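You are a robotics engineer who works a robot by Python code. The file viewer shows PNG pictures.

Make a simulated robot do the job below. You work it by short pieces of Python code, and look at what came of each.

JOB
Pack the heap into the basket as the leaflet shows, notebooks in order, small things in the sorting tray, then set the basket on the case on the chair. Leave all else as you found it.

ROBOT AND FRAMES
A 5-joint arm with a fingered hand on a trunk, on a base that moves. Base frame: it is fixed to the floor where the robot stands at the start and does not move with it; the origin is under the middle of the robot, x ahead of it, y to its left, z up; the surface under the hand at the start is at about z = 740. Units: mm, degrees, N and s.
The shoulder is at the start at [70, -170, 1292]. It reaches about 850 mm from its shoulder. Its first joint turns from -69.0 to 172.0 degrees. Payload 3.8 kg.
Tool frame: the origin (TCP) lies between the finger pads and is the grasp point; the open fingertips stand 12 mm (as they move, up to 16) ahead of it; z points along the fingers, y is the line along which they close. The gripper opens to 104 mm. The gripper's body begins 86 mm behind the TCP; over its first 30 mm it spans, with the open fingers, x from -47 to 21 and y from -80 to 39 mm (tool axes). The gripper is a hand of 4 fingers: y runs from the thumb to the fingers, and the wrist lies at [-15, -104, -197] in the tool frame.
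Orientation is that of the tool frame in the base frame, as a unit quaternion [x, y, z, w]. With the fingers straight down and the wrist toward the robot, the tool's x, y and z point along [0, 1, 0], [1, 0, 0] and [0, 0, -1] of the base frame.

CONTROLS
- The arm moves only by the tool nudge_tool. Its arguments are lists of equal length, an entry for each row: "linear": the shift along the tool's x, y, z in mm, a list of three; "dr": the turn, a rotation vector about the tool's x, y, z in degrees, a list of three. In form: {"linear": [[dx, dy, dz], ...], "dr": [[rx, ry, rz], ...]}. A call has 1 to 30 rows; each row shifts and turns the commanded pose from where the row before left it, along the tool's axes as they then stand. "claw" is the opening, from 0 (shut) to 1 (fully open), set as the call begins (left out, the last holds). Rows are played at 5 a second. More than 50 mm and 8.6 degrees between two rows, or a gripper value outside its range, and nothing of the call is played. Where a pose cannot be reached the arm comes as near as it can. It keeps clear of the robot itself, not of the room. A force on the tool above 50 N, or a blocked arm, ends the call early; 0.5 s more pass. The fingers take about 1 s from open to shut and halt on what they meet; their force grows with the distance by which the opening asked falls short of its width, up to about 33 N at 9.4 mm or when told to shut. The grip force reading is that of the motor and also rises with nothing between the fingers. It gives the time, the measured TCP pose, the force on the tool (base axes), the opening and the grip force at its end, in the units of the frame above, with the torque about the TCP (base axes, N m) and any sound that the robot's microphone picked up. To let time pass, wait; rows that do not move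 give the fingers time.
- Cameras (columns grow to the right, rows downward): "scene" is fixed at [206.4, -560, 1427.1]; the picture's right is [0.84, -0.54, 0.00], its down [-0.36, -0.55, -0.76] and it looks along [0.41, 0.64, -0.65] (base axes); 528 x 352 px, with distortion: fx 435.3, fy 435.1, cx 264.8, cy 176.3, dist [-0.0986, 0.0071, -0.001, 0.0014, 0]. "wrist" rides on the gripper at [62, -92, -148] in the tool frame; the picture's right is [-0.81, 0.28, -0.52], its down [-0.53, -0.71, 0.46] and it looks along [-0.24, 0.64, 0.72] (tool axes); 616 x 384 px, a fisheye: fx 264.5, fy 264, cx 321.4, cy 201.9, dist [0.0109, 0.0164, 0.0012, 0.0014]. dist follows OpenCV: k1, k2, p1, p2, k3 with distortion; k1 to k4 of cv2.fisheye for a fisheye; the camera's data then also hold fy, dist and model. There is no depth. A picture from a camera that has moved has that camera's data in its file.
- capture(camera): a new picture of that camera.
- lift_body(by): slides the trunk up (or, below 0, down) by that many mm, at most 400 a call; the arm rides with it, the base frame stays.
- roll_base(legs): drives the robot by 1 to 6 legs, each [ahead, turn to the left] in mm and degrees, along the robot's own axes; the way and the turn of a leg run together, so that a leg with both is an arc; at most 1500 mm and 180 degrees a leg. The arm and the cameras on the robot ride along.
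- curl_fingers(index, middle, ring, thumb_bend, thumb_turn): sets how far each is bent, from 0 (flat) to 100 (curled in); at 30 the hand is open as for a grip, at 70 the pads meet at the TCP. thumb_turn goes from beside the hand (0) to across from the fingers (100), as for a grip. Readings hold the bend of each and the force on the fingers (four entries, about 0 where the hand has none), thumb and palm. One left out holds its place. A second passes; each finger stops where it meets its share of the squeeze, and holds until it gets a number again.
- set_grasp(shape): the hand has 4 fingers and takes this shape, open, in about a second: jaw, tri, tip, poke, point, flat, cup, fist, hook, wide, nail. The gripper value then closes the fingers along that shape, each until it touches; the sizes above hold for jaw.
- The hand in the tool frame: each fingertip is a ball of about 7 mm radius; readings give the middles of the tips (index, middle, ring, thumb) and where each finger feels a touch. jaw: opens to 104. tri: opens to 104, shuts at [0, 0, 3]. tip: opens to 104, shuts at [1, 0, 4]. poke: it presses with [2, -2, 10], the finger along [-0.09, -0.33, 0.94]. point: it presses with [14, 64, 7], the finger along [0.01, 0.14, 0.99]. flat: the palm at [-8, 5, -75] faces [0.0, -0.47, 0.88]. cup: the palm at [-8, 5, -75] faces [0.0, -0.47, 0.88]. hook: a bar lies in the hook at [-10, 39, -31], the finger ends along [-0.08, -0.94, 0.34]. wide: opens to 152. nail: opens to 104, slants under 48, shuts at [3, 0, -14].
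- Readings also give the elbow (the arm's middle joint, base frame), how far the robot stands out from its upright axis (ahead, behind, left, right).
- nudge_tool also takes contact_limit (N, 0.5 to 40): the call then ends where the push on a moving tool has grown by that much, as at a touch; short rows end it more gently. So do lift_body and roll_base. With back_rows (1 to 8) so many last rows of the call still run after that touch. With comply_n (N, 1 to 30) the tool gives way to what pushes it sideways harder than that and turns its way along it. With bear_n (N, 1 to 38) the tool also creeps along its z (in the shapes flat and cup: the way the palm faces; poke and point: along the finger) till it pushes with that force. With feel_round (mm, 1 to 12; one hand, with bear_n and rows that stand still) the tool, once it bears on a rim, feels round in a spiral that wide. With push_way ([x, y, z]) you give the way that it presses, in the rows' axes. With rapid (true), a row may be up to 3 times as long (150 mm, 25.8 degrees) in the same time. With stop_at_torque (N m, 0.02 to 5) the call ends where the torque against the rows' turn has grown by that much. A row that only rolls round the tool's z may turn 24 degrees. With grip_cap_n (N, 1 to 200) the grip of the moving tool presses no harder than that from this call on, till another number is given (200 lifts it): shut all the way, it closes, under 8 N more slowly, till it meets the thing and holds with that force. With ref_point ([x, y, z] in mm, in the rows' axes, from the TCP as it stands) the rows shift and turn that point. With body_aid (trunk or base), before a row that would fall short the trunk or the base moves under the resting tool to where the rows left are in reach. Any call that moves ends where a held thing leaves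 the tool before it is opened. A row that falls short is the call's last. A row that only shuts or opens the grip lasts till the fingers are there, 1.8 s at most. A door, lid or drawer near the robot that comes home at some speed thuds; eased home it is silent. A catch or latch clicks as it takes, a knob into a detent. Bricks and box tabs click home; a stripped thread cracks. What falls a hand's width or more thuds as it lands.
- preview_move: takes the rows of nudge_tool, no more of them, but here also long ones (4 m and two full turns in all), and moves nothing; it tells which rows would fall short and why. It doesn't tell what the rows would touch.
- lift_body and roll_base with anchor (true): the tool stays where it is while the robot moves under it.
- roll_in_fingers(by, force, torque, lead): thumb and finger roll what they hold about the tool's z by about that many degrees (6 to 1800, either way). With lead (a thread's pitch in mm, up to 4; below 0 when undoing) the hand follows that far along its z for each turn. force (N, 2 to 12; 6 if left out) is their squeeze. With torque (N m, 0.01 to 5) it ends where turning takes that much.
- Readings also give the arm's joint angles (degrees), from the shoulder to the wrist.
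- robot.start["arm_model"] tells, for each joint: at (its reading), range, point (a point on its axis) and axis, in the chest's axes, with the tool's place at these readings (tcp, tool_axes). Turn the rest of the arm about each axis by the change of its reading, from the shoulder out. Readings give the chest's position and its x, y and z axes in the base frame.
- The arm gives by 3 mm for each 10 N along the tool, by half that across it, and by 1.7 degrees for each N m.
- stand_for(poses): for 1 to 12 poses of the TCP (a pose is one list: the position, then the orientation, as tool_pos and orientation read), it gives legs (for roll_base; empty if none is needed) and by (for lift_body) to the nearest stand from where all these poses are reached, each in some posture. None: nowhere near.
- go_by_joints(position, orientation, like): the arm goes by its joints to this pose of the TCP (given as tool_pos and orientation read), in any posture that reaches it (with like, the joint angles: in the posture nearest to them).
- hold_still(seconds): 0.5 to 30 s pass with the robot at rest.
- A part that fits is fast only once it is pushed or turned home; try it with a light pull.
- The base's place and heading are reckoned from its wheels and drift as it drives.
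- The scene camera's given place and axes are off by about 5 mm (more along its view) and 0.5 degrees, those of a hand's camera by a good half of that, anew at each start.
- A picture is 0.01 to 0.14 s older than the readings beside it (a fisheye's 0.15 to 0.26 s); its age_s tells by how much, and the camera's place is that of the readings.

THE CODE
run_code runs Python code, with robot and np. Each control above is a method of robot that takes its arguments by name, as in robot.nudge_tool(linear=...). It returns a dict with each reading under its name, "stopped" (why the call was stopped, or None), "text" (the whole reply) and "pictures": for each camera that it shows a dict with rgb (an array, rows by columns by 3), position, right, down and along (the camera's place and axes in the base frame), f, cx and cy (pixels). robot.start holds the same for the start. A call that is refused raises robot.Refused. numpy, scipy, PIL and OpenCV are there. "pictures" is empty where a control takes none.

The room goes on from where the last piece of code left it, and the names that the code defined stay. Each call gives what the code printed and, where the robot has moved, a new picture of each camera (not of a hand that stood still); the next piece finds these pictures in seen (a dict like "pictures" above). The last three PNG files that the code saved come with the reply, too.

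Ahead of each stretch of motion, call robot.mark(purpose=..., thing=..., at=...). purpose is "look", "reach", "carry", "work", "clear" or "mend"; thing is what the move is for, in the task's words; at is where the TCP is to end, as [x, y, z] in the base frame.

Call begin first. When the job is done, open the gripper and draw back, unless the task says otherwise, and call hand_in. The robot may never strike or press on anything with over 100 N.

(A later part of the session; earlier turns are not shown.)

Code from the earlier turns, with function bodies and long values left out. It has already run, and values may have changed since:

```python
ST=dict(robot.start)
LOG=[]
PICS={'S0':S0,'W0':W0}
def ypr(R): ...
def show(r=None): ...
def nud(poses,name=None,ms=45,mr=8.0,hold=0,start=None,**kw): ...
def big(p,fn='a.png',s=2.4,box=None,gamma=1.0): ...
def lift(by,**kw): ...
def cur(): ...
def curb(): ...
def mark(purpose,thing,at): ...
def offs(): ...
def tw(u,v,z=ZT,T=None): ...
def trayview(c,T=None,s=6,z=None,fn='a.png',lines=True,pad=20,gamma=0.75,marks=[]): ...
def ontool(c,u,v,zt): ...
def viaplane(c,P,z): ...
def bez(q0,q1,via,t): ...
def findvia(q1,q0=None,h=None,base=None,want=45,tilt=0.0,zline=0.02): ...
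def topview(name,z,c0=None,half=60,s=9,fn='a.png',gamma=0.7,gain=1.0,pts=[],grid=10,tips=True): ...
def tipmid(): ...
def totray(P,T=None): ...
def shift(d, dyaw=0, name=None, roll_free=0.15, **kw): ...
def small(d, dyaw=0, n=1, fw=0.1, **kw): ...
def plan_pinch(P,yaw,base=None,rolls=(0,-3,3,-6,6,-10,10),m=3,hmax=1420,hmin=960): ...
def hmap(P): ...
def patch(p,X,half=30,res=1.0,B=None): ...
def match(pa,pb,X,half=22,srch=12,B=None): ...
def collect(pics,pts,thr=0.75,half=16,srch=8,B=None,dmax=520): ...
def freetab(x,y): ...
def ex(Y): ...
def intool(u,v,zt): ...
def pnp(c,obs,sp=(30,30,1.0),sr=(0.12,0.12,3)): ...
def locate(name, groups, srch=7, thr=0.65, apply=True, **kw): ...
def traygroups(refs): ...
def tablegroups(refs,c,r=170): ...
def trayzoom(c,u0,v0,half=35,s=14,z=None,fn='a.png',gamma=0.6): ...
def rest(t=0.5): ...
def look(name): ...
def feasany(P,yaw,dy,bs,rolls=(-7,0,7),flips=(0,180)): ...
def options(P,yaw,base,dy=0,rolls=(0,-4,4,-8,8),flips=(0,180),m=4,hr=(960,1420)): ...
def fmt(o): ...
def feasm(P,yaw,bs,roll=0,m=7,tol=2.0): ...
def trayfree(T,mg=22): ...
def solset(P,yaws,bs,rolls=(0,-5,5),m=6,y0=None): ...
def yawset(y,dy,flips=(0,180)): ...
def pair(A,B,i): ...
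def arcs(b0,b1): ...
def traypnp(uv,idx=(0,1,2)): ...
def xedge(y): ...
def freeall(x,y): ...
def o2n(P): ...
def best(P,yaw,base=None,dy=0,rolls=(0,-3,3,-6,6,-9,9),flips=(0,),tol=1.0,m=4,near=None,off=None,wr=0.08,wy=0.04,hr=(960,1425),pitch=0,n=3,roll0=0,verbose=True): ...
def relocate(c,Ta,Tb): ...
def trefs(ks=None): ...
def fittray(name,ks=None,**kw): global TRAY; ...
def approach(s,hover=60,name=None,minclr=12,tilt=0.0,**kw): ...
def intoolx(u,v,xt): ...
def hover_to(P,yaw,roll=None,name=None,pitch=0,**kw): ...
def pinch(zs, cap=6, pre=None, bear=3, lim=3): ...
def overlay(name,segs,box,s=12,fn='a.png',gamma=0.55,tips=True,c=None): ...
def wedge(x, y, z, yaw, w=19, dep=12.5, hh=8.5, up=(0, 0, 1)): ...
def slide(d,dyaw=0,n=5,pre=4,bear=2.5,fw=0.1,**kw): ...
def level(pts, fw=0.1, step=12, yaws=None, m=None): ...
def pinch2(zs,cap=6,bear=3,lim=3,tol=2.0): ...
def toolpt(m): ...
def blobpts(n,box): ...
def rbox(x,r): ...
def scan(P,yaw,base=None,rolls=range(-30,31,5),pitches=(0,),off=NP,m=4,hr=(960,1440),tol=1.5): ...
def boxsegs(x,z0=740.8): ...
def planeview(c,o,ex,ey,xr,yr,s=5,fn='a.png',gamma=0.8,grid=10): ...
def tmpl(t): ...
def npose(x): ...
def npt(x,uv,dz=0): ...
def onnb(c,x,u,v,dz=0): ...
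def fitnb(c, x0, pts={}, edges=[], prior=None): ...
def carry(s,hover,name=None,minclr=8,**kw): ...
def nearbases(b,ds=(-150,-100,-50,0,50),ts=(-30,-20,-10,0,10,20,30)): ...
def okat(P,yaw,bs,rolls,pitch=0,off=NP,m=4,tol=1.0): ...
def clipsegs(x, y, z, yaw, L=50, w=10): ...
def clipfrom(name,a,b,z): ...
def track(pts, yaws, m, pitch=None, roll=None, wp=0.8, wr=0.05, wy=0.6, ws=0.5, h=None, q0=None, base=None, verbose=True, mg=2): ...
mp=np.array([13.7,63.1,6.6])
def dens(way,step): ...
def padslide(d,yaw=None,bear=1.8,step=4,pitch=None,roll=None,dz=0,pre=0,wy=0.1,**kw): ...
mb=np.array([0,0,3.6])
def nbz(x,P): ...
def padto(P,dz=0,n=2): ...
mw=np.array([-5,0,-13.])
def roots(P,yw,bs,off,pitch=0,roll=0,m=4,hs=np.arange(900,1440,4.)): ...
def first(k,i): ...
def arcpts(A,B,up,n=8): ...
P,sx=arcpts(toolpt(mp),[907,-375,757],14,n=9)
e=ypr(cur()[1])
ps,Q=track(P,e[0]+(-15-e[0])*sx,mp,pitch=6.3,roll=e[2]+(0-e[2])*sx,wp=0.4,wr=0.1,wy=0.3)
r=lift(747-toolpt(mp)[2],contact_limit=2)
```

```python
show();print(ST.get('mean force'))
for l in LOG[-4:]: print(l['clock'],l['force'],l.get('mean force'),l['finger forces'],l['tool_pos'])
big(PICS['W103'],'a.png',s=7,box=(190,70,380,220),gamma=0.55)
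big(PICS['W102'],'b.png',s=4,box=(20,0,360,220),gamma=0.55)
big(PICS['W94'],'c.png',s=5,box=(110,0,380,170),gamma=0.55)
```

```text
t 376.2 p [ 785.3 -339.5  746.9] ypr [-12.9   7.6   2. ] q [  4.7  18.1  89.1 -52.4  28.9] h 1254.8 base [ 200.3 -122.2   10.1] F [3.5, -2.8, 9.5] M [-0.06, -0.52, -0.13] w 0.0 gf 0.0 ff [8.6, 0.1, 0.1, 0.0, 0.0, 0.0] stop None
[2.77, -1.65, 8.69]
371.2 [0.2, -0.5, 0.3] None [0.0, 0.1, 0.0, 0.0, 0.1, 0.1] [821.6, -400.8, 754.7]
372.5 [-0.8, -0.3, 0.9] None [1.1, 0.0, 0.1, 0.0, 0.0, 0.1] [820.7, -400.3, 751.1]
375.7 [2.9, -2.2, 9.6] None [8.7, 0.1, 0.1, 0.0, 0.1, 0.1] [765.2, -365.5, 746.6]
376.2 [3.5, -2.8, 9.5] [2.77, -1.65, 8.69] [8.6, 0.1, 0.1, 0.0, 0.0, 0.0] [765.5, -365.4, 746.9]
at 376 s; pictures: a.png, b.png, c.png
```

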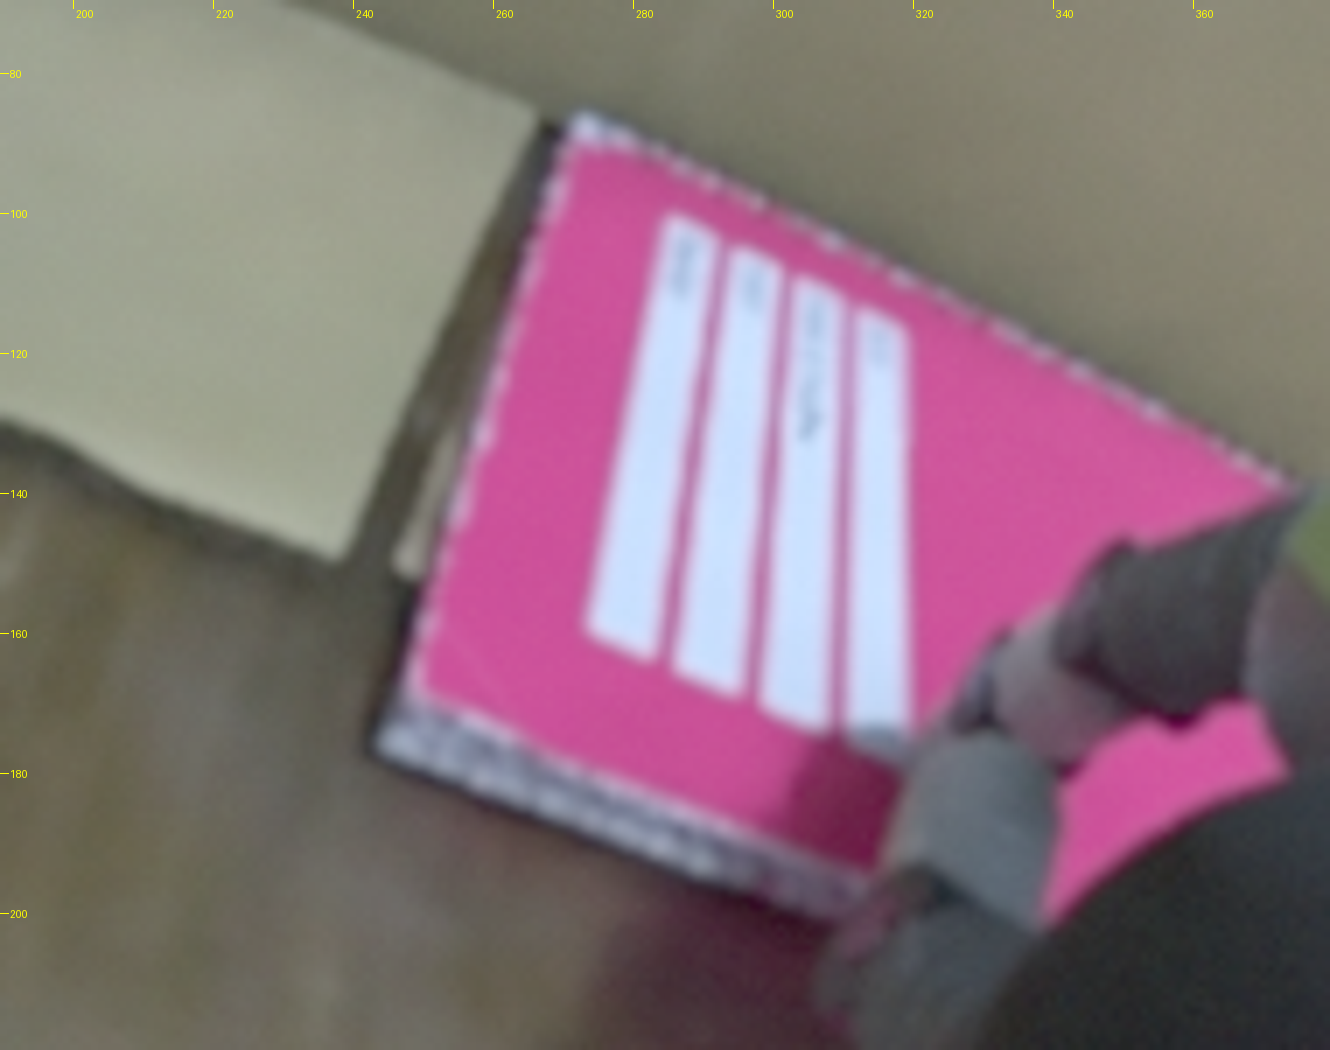

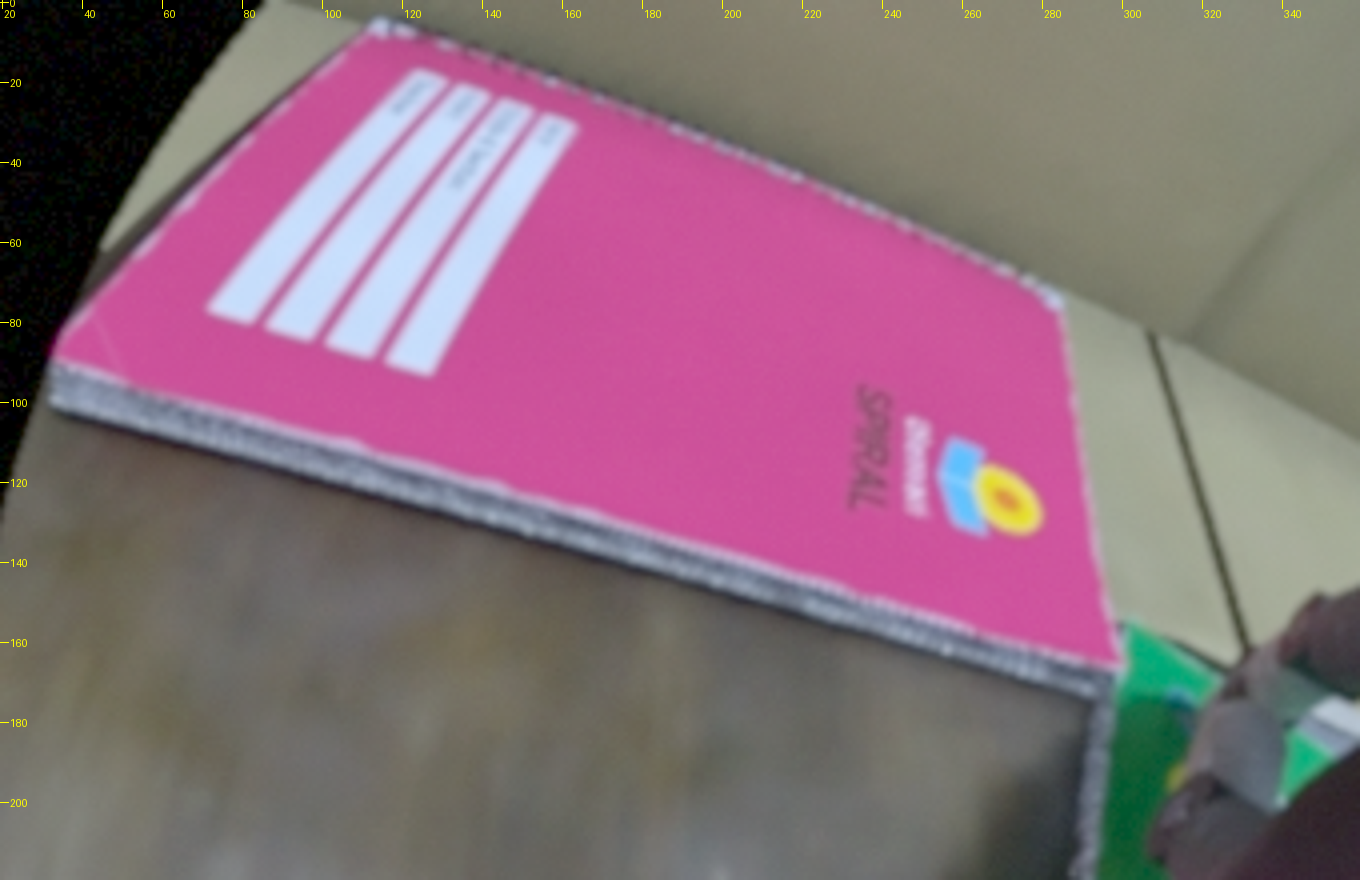

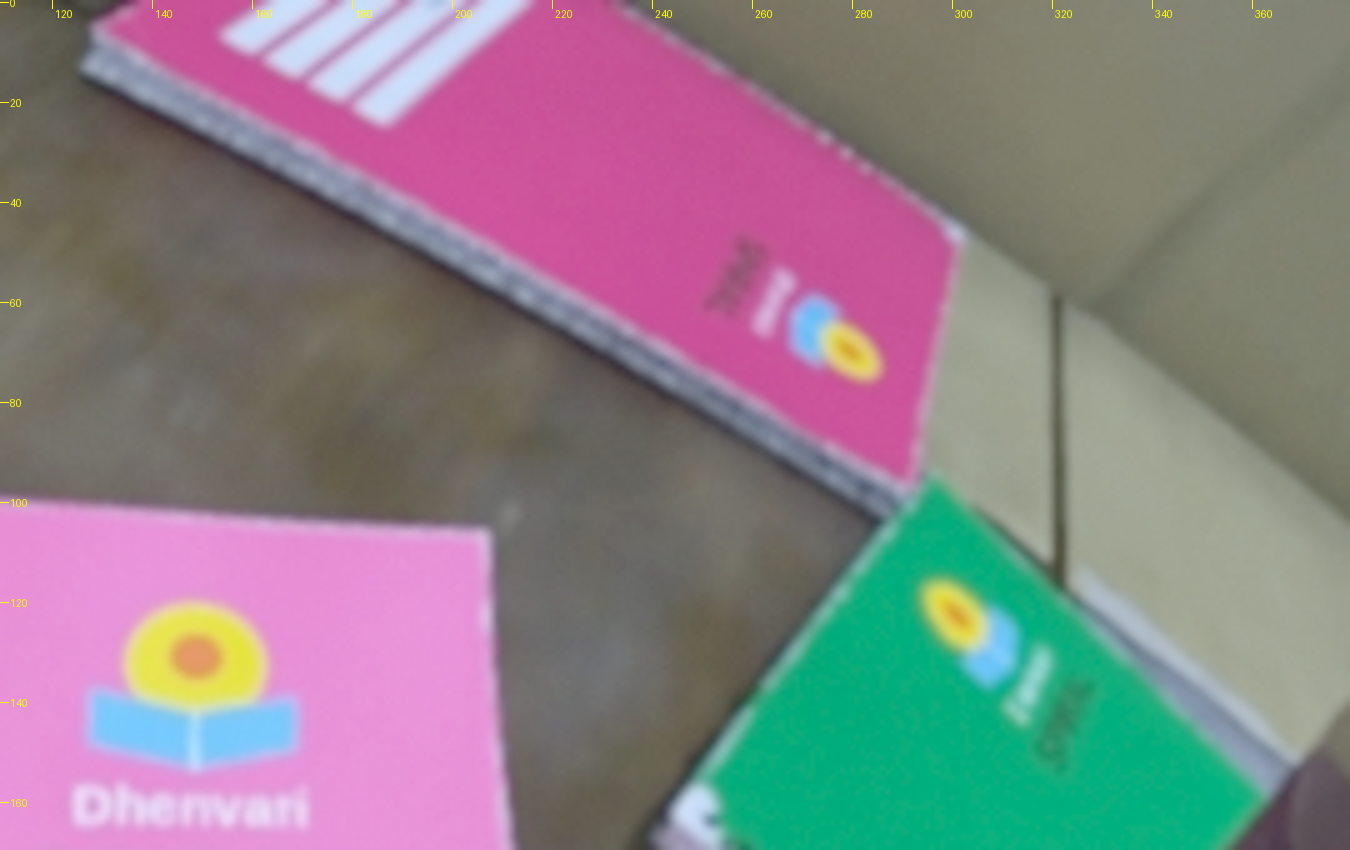

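```python
P0=toolpt(mp);e=ypr(cur()[1])
pts=[P0+np.array([-7.7,4.7,0])*t for t in (0.33,0.66,1)]
ps,Q=track(pts,[e[0]]*3,mp,pitch=e[1],roll=e[2],wp=0.5,wr=0.1,wy=0.3)
r=nud(ps,bear_n=10);print(r.get('touch'),ST['fingertips'][0],toolpt(mp))
look('W104');show();topview('W104',751,c0=(870,-380),half=170,s=3,fn='a.png',tips=False,grid=20)
```

```text
0 q [  4.  18.  90. -52.  29.] ypr [-12.9   7.6   2.1] err 0.0
   2 q [  3.  18.  91. -53.  29.] ypr [-12.8   7.6   2.5] err 0.0
t 377.3 p [ 776.6 -336.3  745.9] ypr [-13.1   7.7   2.5] q [  3.4  18.   90.5 -52.5  29.4] h 1254.8 base [ 199.8 -122.2   10.1] F [2.0, -1.3, 9.6] M [-0.03, -0.7, -0.13] w 0.0 gf 0.0 ff [10.2, 0.0, 0.2, 0.0, 0.0, 0.1] stop None
    ['touch: [[15.3, 65.9, 5.0], -, -, -]', "joints allow a turn about the tool's z of: [0.0, 0.0]"]
[[15.3, 65.9, 5.0], None, None, None] [13.5, 61.8, -0.2] [ 841.5 -337.1  748.4]
t 377.8 p [ 776.1 -336.2  745.8] ypr [-13.1   7.7   2.5] q [  3.3  18.   90.6 -52.5  29.5] h 1254.8 base [ 199.8 -122.1   10.1] F [1.4, -1.6, 10.6] M [0.01, -0.71, -0.13] w 95.9 gf 0.0 ff [10.3, 0.1, 0.1, 0.0, 0.0, 0.0] stop None
at 378 s; pictures: scene, wrist, a.png
```

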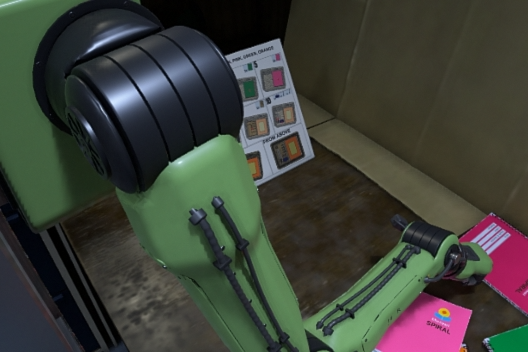

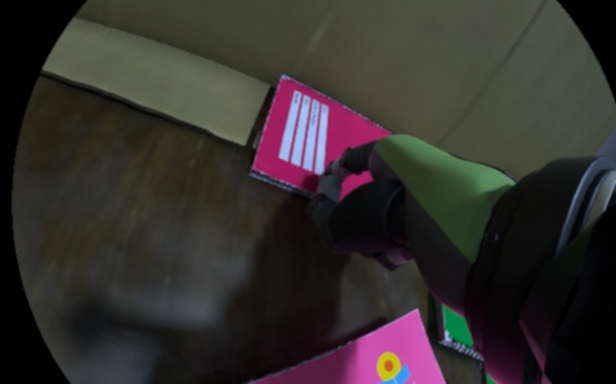

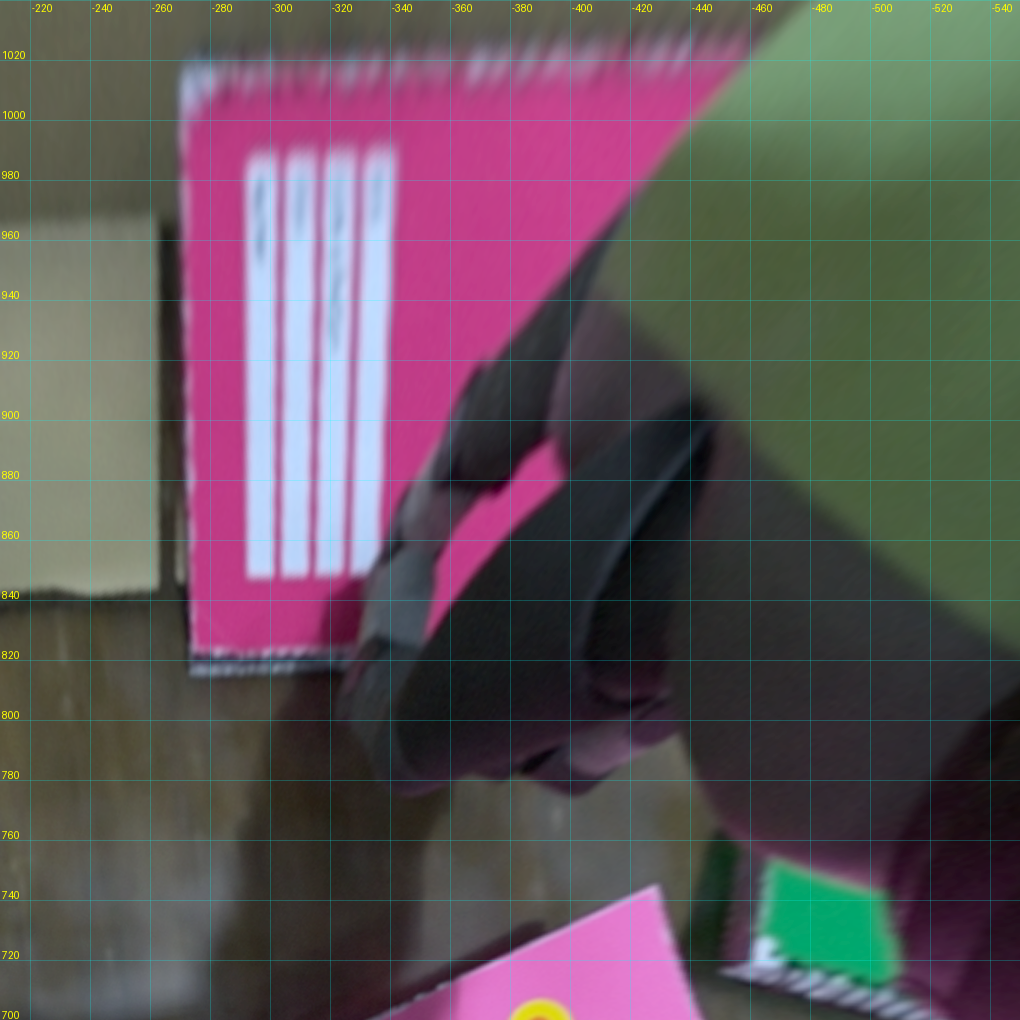

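```python
mark('mend','crimson notebook',[890,-480,760])
P0=toolpt(mp);e=ypr(cur()[1])
P,sx=arcpts(P0+[0,0,9],[953,-495,768],10,n=8)
P=np.vstack([P0+[0,0,2],P0+[0,0,4],P0+[0,0,6],P0+[0,0,9],P]);sx=np.r_[0,0,0,0,sx]
ps,Q=track(P,e[0]+(-24-e[0])*sx,mp,pitch=6.3,roll=e[2]+(0-e[2])*sx,wp=0.4,wr=0.1,wy=0.3)
r=nud(ps);print(toolpt(mp))
look('W105');topview('W105',752,c0=(900,-420),half=130,s=4,fn='a.png',tips=False,grid=20,pts=[toolpt(mp)])
```

```text
0 q [  4.  18.  91. -54.  29.] ypr [-13.2   7.1   2.1] err 0.0
   3 q [  4.  18.  92. -57.  29.] ypr [-13.5   6.    1.3] err 0.04
   6 q [ 10.  21.  86. -58.  30.] ypr [-16.2   6.8  -1.3] err 0.0
   9 q [ 25.  26.  61. -49.  29.] ypr [-23.2   7.2  -3.7] err 0.02
   11 q [ 31.  26.  51. -48.  26.] ypr [-24.7   4.6  -4.9] err 0.09
t 380.7 p [ 888.9 -478.6  760.4] ypr [-24.1   3.4  -5.2] q [ 31.9  25.2  48.8 -47.8  25.5] h 1256.9 base [ 200.4 -123.8   10.1] F [0.1, 0.8, -0.6] M [-0.02, -0.01, 0.02] w 95.9 gf 0.1 ff [0.1, 0.1, 0.1, 0.0, 0.0, 0.1] stop None
    ["joints allow a turn about the tool's z of: [0.0, 0.0]"]
[ 952.1 -492.6  756.3]
at 381 s; pictures: scene, wrist, a.png
```

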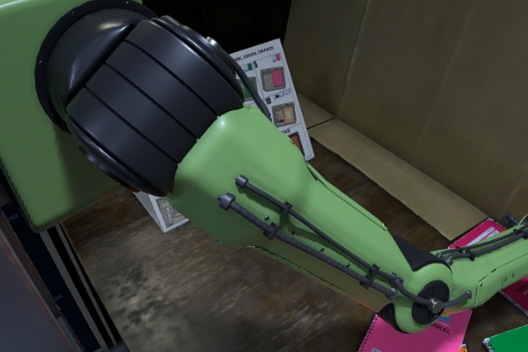

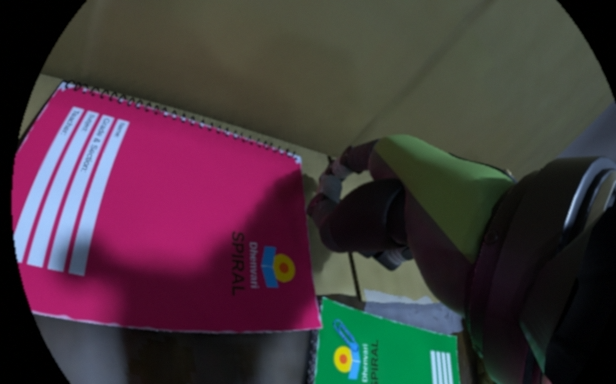

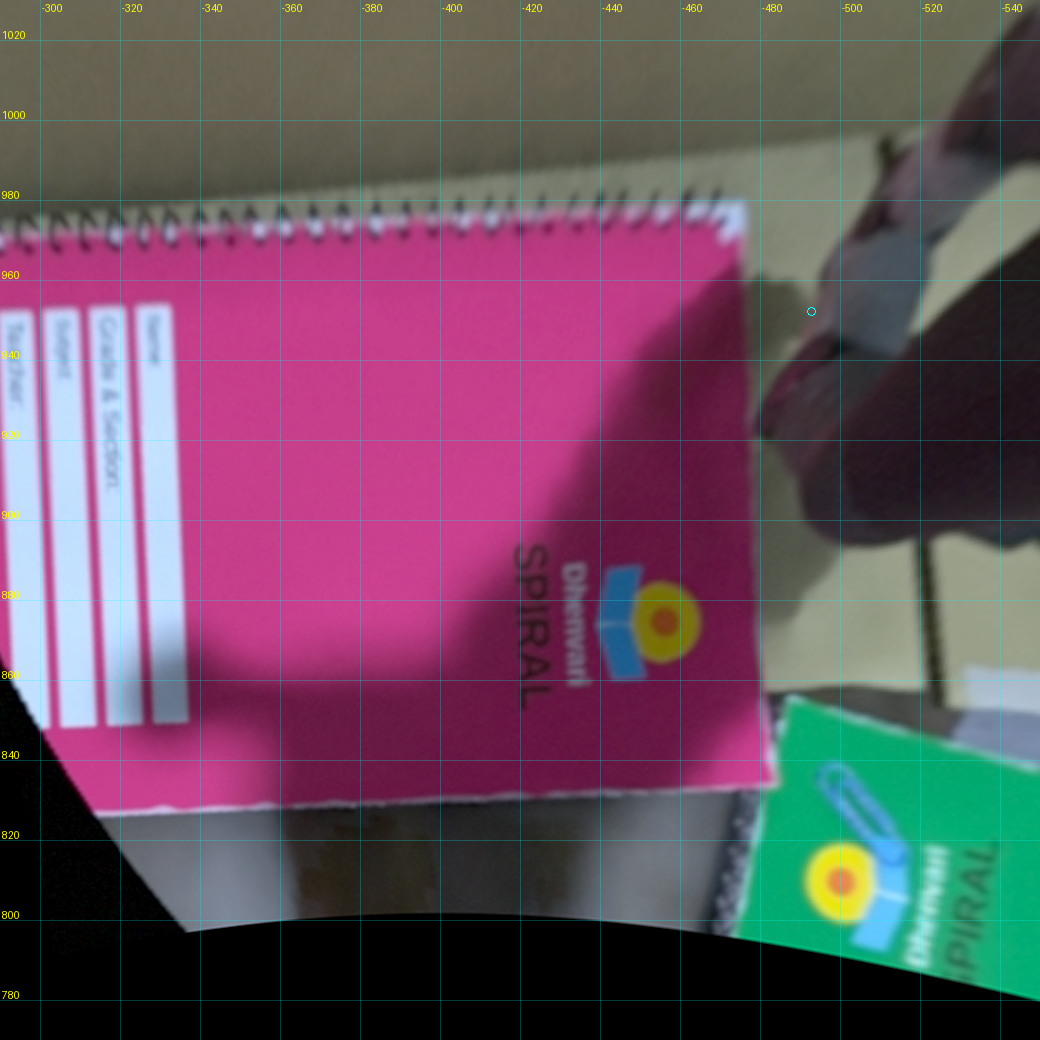

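```python
r=lift(741-toolpt(mp)[2],contact_limit=1.5);print(r.get('touch'),toolpt(mp))
mark('work','crimson notebook',[840,-375,745])
padslide([[1,9],[-21,57]],bear=1.2,step=5,yaw=-20,roll=-1,pitch=5,wy=0.2)
look('W106');topview('W106',752,c0=(880,-360),half=150,s=3.5,fn='a.png',tips=False,grid=20,pts=[toolpt(mp)])
```

```text
t 383.5 p [ 889.6 -479.1  747.2] ypr [-24.1   3.7  -5.4] q [ 31.8  25.2  49.1 -47.7  25.5] h 1241.8 base [ 201.7 -123.4   10.1] F [-0.5, 0.8, 2.1] M [-0.03, -0.12, 0.01] w 0.0 gf 0.1 ff [1.7, 0.0, 0.0, 0.0, 0.1, 0.0] stop the force on the tool changed by as much as was asked; the commanded pose is now the measured one
    ['touch: [[14.6, 61.9, 5.8], -, -, -]', 'stopped: the force on the tool changed by as much as was asked; the commanded pose is now the measured one']
[[14.6, 61.9, 5.8], None, None, None] [ 952.8 -493.2  743.4]
   0 q [ 31.  25.  50. -47.  25.] ypr [-22.8   4.5  -5.6] err 0.02
   3 q [ 29.  24.  54. -47.  24.] ypr [-20.9   5.2  -5.8] err 0.0
   6 q [ 27.  24.  58. -49.  25.] ypr [-20.7   5.1  -5.1] err 0.0
   9 q [ 25.  23.  61. -51.  26.] ypr [-20.6   5.1  -4.1] err 0.0
   12 q [ 23.  23.  65. -52.  27.] ypr [-20.5   5.1  -3.2] err 0.0
t 386.8 p [ 869.9 -428.4  750.6] ypr [-20.4   6.1  -2.6] q [ 22.7  23.   65.2 -51.1  27.9] h 1240.5 base [ 199.5 -123.1   10.1] F [1.1, -0.4, 7.7] M [-0.06, -0.49, -0.07] w 0.0 gf 0.2 ff [7.5, 0.0, 0.1, 0.1, 0.0, 0.1] stop None
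    ['touch: [[20.5, 63.5, 5.3], -, -, -]', "joints allow a turn about the tool's z of: [0.0, 0.0]"]
[[20.5, 63.5, 5.3], None, None, None] [18.7, 62.6, -0.1] [ 934.1 -437.9  750.2]
at 387 s; pictures: scene, wrist, a.png
```

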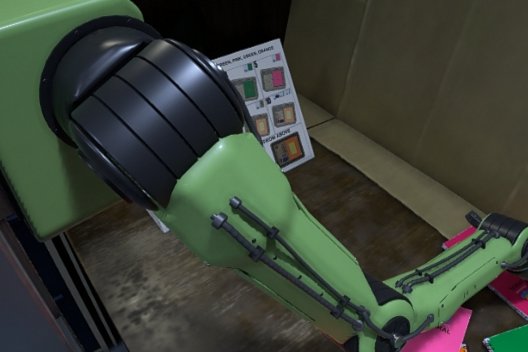

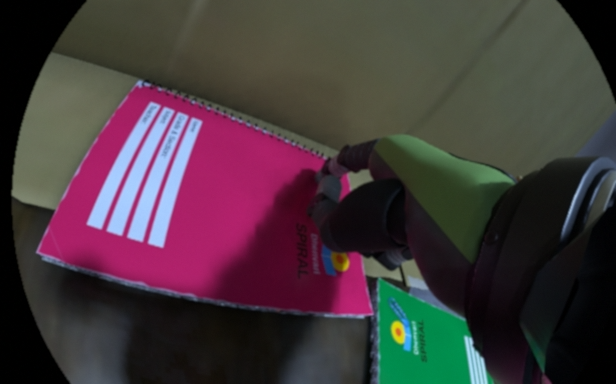

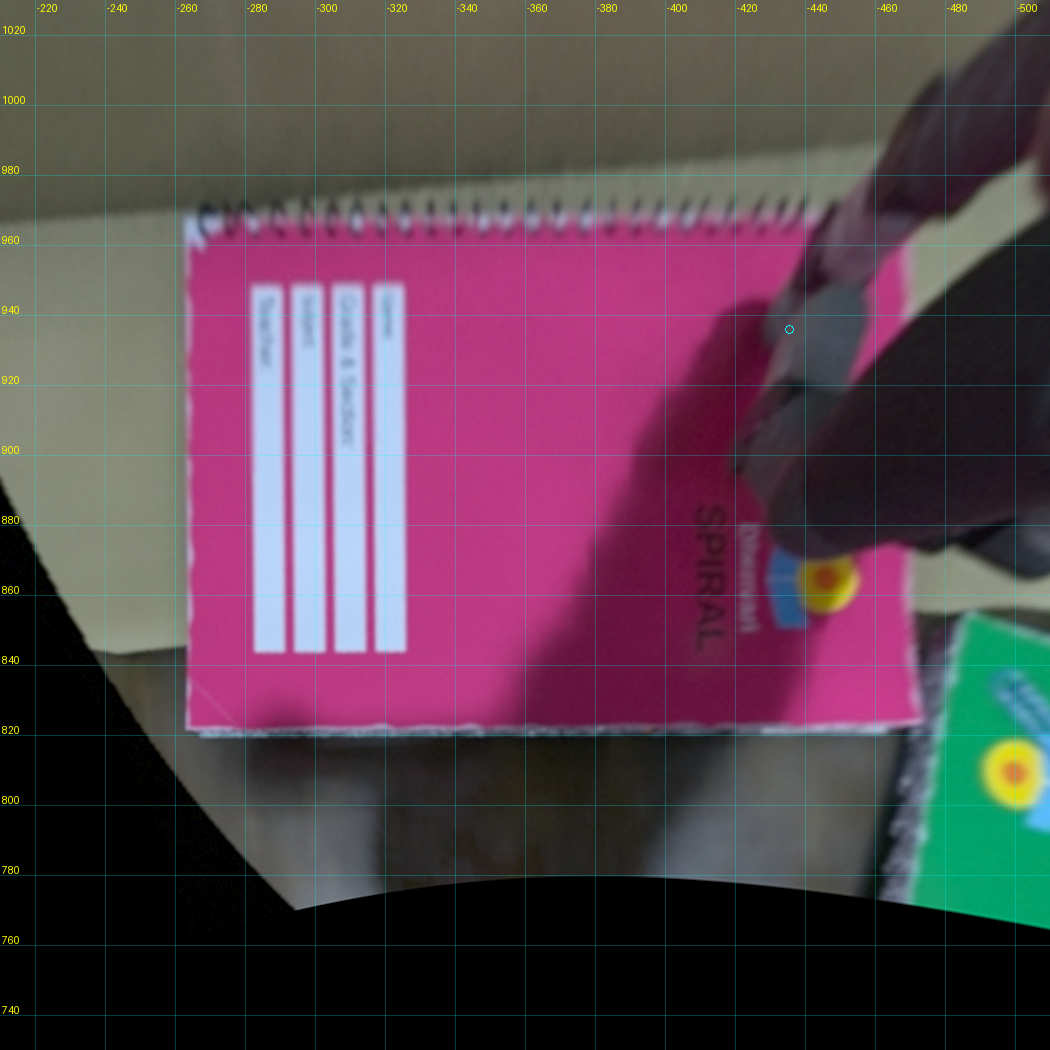

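```python
def opts(P,yw,b,off,rolls=(0,4,-4,8,-8,12,-12,16,-16,20,-20),pitch=0,n=3):
    return [(ro,a[0],a[1]) for ro in rolls for a in roots(P,yw,[b],off,roll=ro,pitch=pitch)[0]][:n]
for b in [(210,-400,20),(198,-400,25),(200,-430,25),(210,-370,20),(188,-430,30)]:
    print(b)
    for yw in (-45,-35,-25): print('   pinch',yw,opts([858,-484,749.5],yw,b,mb,pitch=1))
    for yw in (-35,-15): print('   pad',yw,opts([840,-497,749.5],yw,b,mp,pitch=6))
    for yw in (-70,-55,-40,-20,0,20,35): print('   small',yw,opts(tw(18,28,757),yw,b,mb,pitch=1))
    print('   red',opts([418,-455,756],32,b,mw),'place',opts([897,-870,762],1,b,mw))
b=curb()
for P,yw in (((870,-362),0),((865,-360),-6),((860,-358),-12)): print('crim from here',P,yw,opts([*P,750],yw,b,mw))
```

```text
(210, -400, 20)
   pinch -45 []
   pinch -35 [(20, 1000, 11)]
   pinch -25 [(12, 1072, 21), (16, 1176, 40), (20, 1260, 39)]
   pad -35 []
   pad -15 [(8, 1096, 21), (12, 1172, 30), (16, 1248, 41)]
   small -70 []
   small -55 []
   small -40 []
   small -20 []
   small 0 [(16, 1432, 16), (20, 1408, 12)]
   small 20 [(0, 1424, 13), (4, 1392, 8), (8, 1372, 5)]
   small 35 [(-4, 1372, 4), (-8, 1400, 9)]
   red [(-8, 1380, 15), (-12, 1244, 5)] place [(0, 1040, 6), (4, 1020, 9), (8, 996, 11)]
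(198, -400, 25)
   pinch -45 []
   pinch -35 [(16, 1088, 23), (20, 1140, 35)]
   pinch -25 [(8, 1120, 26), (12, 1192, 42), (16, 1252, 44)]
   pad -35 []
   pad -15 [(0, 1036, 7), (4, 1108, 23), (8, 1164, 29)]
   small -70 []
   small -55 []
   small -40 []
   small -20 []
   small 0 []
   small 20 [(4, 1428, 13), (8, 1400, 8), (12, 1376, 5)]
   small 35 [(-4, 1404, 8)]
   red [] place [(0, 1052, 5), (4, 1032, 8), (8, 1008, 10)]
(200, -430, 25)
   pinch -45 []
   pinch -35 [(20, 1016, 13)]
   pinch -25 [(12, 1084, 22), (16, 1168, 40), (20, 1232, 42)]
   pad -35 []
   pad -15 [(8, 1084, 20), (12, 1144, 26), (16, 1196, 34)]
   small -70 []
   small -55 []
   small -40 []
   small -20 []
   small 0 []
   small 20 [(4, 1428, 13), (8, 1396, 8), (12, 1372, 4)]
   small 35 [(-4, 1396, 7)]
   red [(-4, 1352, 13)] place [(4, 1060, 8), (8, 1040, 11), (12, 1020, 14)]
(210, -370, 20)
   pinch -45 []
   pinch -35 [(16, 1076, 21), (20, 1144, 37)]
   pinch -25 [(8, 1108, 25), (12, 1196, 43), (16, 1276, 41)]
   pad -35 []
   pad -15 [(0, 1036, 9), (4, 1120, 24), (8, 1184, 32)]
   small -70 []
   small -55 []
   small -40 []
   small -20 []
   small 0 [(16, 1428, 16), (20, 1408, 13)]
   small 20 [(0, 1424, 13), (4, 1396, 8), (8, 1376, 5)]
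   small 35 [(-4, 1376, 4), (-8, 1404, 9)]
   red [] place [(0, 1012, 6), (4, 984, 9), (8, 948, 11)]
(188, -430, 30)
   pinch -45 []
   pinch -35 [(12, 1028, 9), (16, 1100, 24), (20, 1140, 34)]
   pinch -25 [(4, 1032, 9), (8, 1136, 28), (12, 1192, 41)]
   pad -35 []
   pad -15 [(0, 1044, 8), (4, 1108, 23), (8, 1152, 28)]
   small -70 []
   small -55 []
   small -40 []
   small -20 []
   small 0 []
   small 20 [(12, 1404, 9), (16, 1380, 5)]
   small 35 [(0, 1404, 8)]
   red [] place [(4, 1068, 8), (8, 1052, 10), (12, 1032, 12)]
crim from here (870, -362) 0 [(-12, 1248, 38), (-16, 1088, 33)]
crim from here (865, -360) -6 [(-8, 1244, 39), (-12, 1080, 30), (20, 916, 4)]
crim from here (860, -358) -12 [(-4, 1240, 39), (-8, 1084, 29)]
at 387 s; pictures: none, as the robot has not moved
```

```python
mark('mend','crimson notebook',[918,-425,750])
P0=toolpt(mp);e=ypr(cur()[1])
P,sx=arcpts(P0+[0,0,8],[979,-434,764],3,n=5)
P=np.vstack([P0+[0,0,4],P0+[0,0,8],P]);sx=np.r_[0,0,sx]
ps,Q=track(P,e[0]+(-19-e[0])*sx,mp,pitch=7,roll=e[2]+(-2-e[2])*sx,wp=0.4,wr=0.1,wy=0.3)
r=nud(ps,contact_limit=6);print(toolpt(mp),ST['fingertips'][0])
look('W107');topview('W107',750,c0=(950,-430),half=70,s=7,fn='a.png',tips=False,grid=10,pts=[toolpt(mp)])
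```

```text
0 q [ 23.  23.  66. -51.  28.] ypr [-20.1   6.5  -2.7] err 0.02
   3 q [ 25.  23.  64. -51.  26.] ypr [-19.6   7.2  -2.8] err 0.02
   6 q [ 33.  22.  52. -46.  23.] ypr [-19.    6.5  -2.7] err 0.07
t 390.0 p [ 912. -427.  756.] ypr [-19.3   5.3  -3. ] q [ 33.   21.4  50.5 -46.3  22.8] h 1241.2 base [ 200.3 -122.7   10.1] F [0.1, 0.7, -0.5] M [-0.03, -0.01, 0.0] w 95.9 gf 0.1 ff [0.0, 0.0, 0.1, 0.1, 0.0, 0.0] stop None
    ["joints allow a turn about the tool's z of: [0.0, 0.0]"]
[ 976.4 -435.3  754.6] [12.8, 62.7, 0.4]
at 391 s; pictures: scene, wrist, a.png
```

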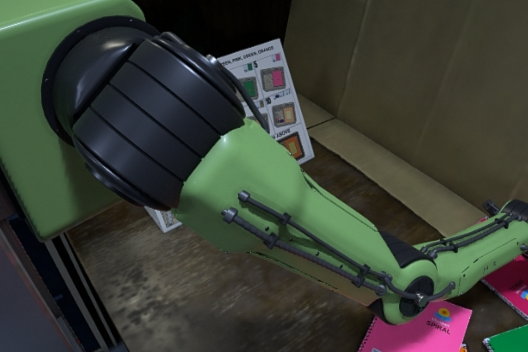

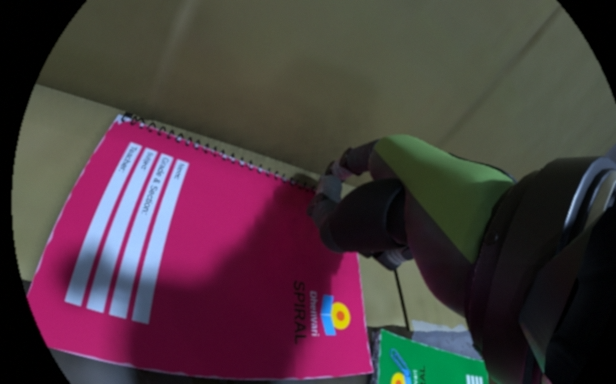

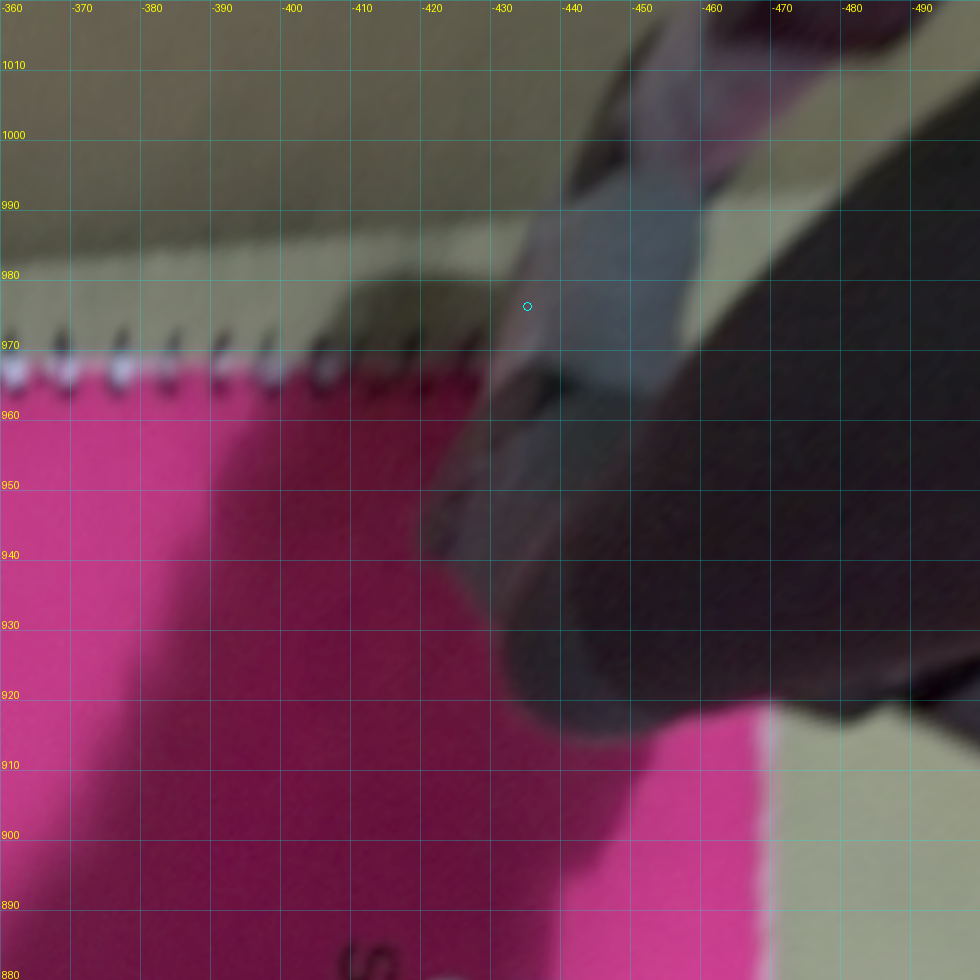

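```python
padto([980.5,-435.5],dz=1,n=1)
r=lift(742-toolpt(mp)[2],contact_limit=1.5);print(r.get('touch'),toolpt(mp))
if toolpt(mp)[2]<747:
    mark('work','crimson notebook',cur()[0]+[-33,3,0])
    P0=toolpt(mp);e=ypr(cur()[1]);pts=[P0+np.array([-33,4,0])*t+[0,0,0.6] for t in np.linspace(0,1,8)[1:]]
    ps,Q=track(pts,[e[0]]*7,mp,pitch=e[1],roll=e[2],wp=0.5,wr=0.1,wy=0.3)
    r=nud(ps,contact_limit=10);print(r.get('touch'),toolpt(mp))
look('W108');topview('W108',752,c0=(880,-380),half=150,s=3.5,fn='a.png',tips=False,grid=20,pts=[toolpt(mp)])
```

```text
t 391.1 p [ 915.7 -427.2  755.5] ypr [-19.3   5.4  -2.9] q [ 34.1  21.3  49.  -45.8  22.5] h 1241.2 base [ 200.4 -122.7   10.1] F [0.5, -0.9, -0.2] M [0.0, -0.04, -0.01] w 95.9 gf 0.1 ff [0.1, 0.1, 0.0, 0.1, 0.1, 0.0] stop None
    ["joints allow a turn about the tool's z of: [0.0, 0.0]"]
t 392.4 p [ 915.4 -426.2  745.6] ypr [-19.3   5.4  -2.7] q [ 33.9  21.4  49.3 -45.8  22.5] h 1230.0 base [ 200.3 -121.7   10.1] F [-0.1, -0.5, 1.0] M [-0.01, -0.02, -0.01] w 0.2 gf 0.1 ff [1.0, 0.0, 0.1, 0.0, 0.1, 0.0] stop None
    ['touch: [[11.4, 58.6, 0.3], -, -, -]']
[[11.4, 58.6, 0.3], None, None, None] [ 979.8 -434.5  744.3]
   0 q [ 33.  22.  52. -47.  23.] ypr [-19.3   5.4  -2.9] err 0.01
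   3 q [ 29.  22.  58. -50.  24.] ypr [-19.3   5.4  -3.1] err 0.0
   6 q [ 26.  22.  63. -52.  25.] ypr [-19.3   5.4  -3.3] err 0.0
t 394.2 p [ 881.9 -421.5  745. ] ypr [-19.4   5.3  -3.4] q [ 25.7  22.3  62.9 -51.9  25.4] h 1230.1 base [ 200.1 -121.7   10.1] F [1.3, 0.2, -0.1] M [-0.02, -0.02, 0.0] w 0.2 gf 0.1 ff [1.1, 0.0, 0.0, 0.1, 0.1, 0.0] stop None
    ['touch: [[12.8, 59.5, 2.3], -, -, -]', "joints allow a turn about the tool's z of: [0.0, 0.0]"]
[[12.8, 59.5, 2.3], None, None, None] [ 946.2 -430.1  743.5]
at 395 s; pictures: scene, wrist, a.png
```

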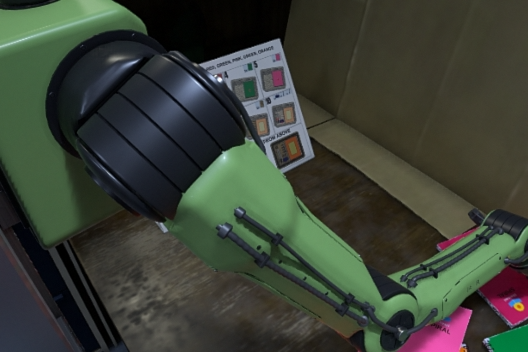

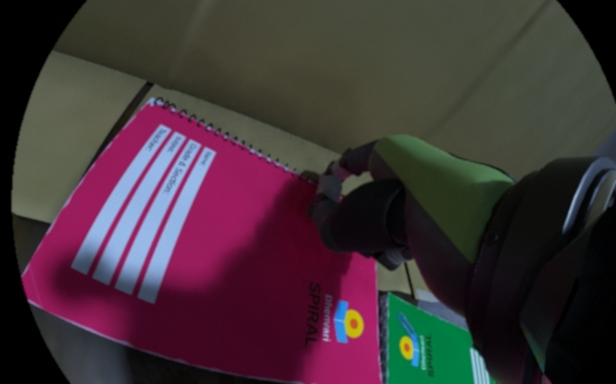

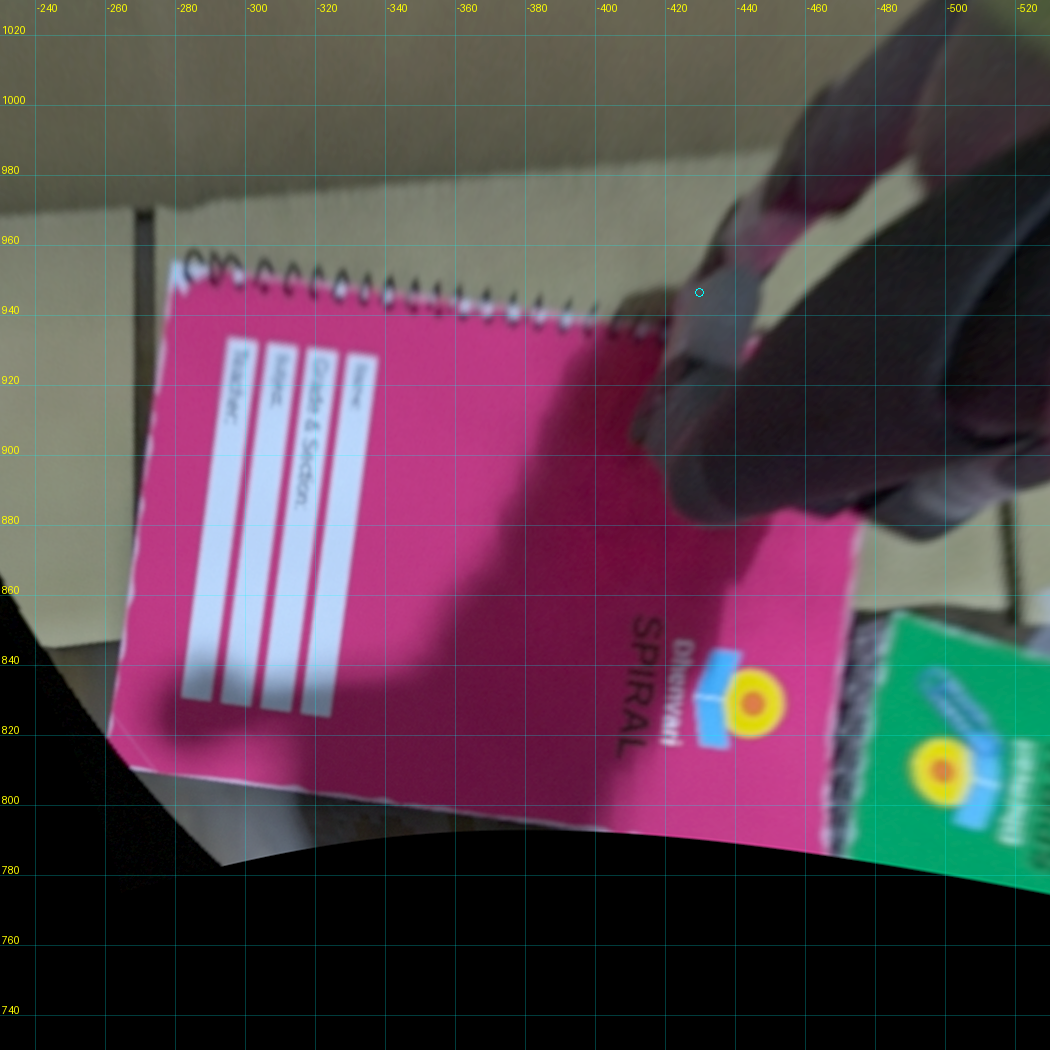

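```python
mark('reach','green notebook',[786,-468,752])
P0=toolpt(mp);e=ypr(cur()[1])
P,sx=arcpts(P0+[3,0,12],[846,-479,764],5,n=7)
P=np.vstack([P0+[2,0,5],P0+[3,0,12],P]);sx=np.r_[0,0,sx]
ps,Q=track(P,e[0]+(-27-e[0])*sx,mp,pitch=6,roll=e[2]+(-4-e[2])*sx,wp=0.4,wr=0.1,wy=0.3)
r=nud(ps);print(toolpt(mp),ST['fingertips'][0])
look('W109');topview('W109',750,c0=(840,-485),half=50,s=9,fn='a.png',tips=False,grid=10,pts=[toolpt(mp)])
```

```text
0 q [ 26.  22.  63. -52.  25.] ypr [-19.4   5.8  -3.3] err 0.02
   3 q [ 22.  24.  71. -56.  29.] ypr [-21.3   6.5  -2.9] err 0.01
   6 q [ 10.  30.  87. -65.  37.] ypr [-25.1   5.7  -6.1] err 0.01
   8 q [  7.  31.  90. -66.  42.] ypr [-27.8   6.   -4.6] err 0.04
t 397.0 p [ 784.2 -463.   766.8] ypr [-27.9   5.9  -4.6] q [  6.7  31.   90.3 -66.1  41.7] h 1230.1 base [ 200.5 -121.7   10.1] F [0.2, 0.1, 0.9] M [0.02, -0.01, -0.04] w 96.3 gf 0.1 ff [0.0, 0.1, 0.0, 0.0, 0.0, 0.0] stop None
    ["joints allow a turn about the tool's z of: [0.0, 0.0]"]
[ 846.5 -481.2  765.7] [13.9, 62.5, -0.3]
at 397 s; pictures: scene, wrist, a.png
```

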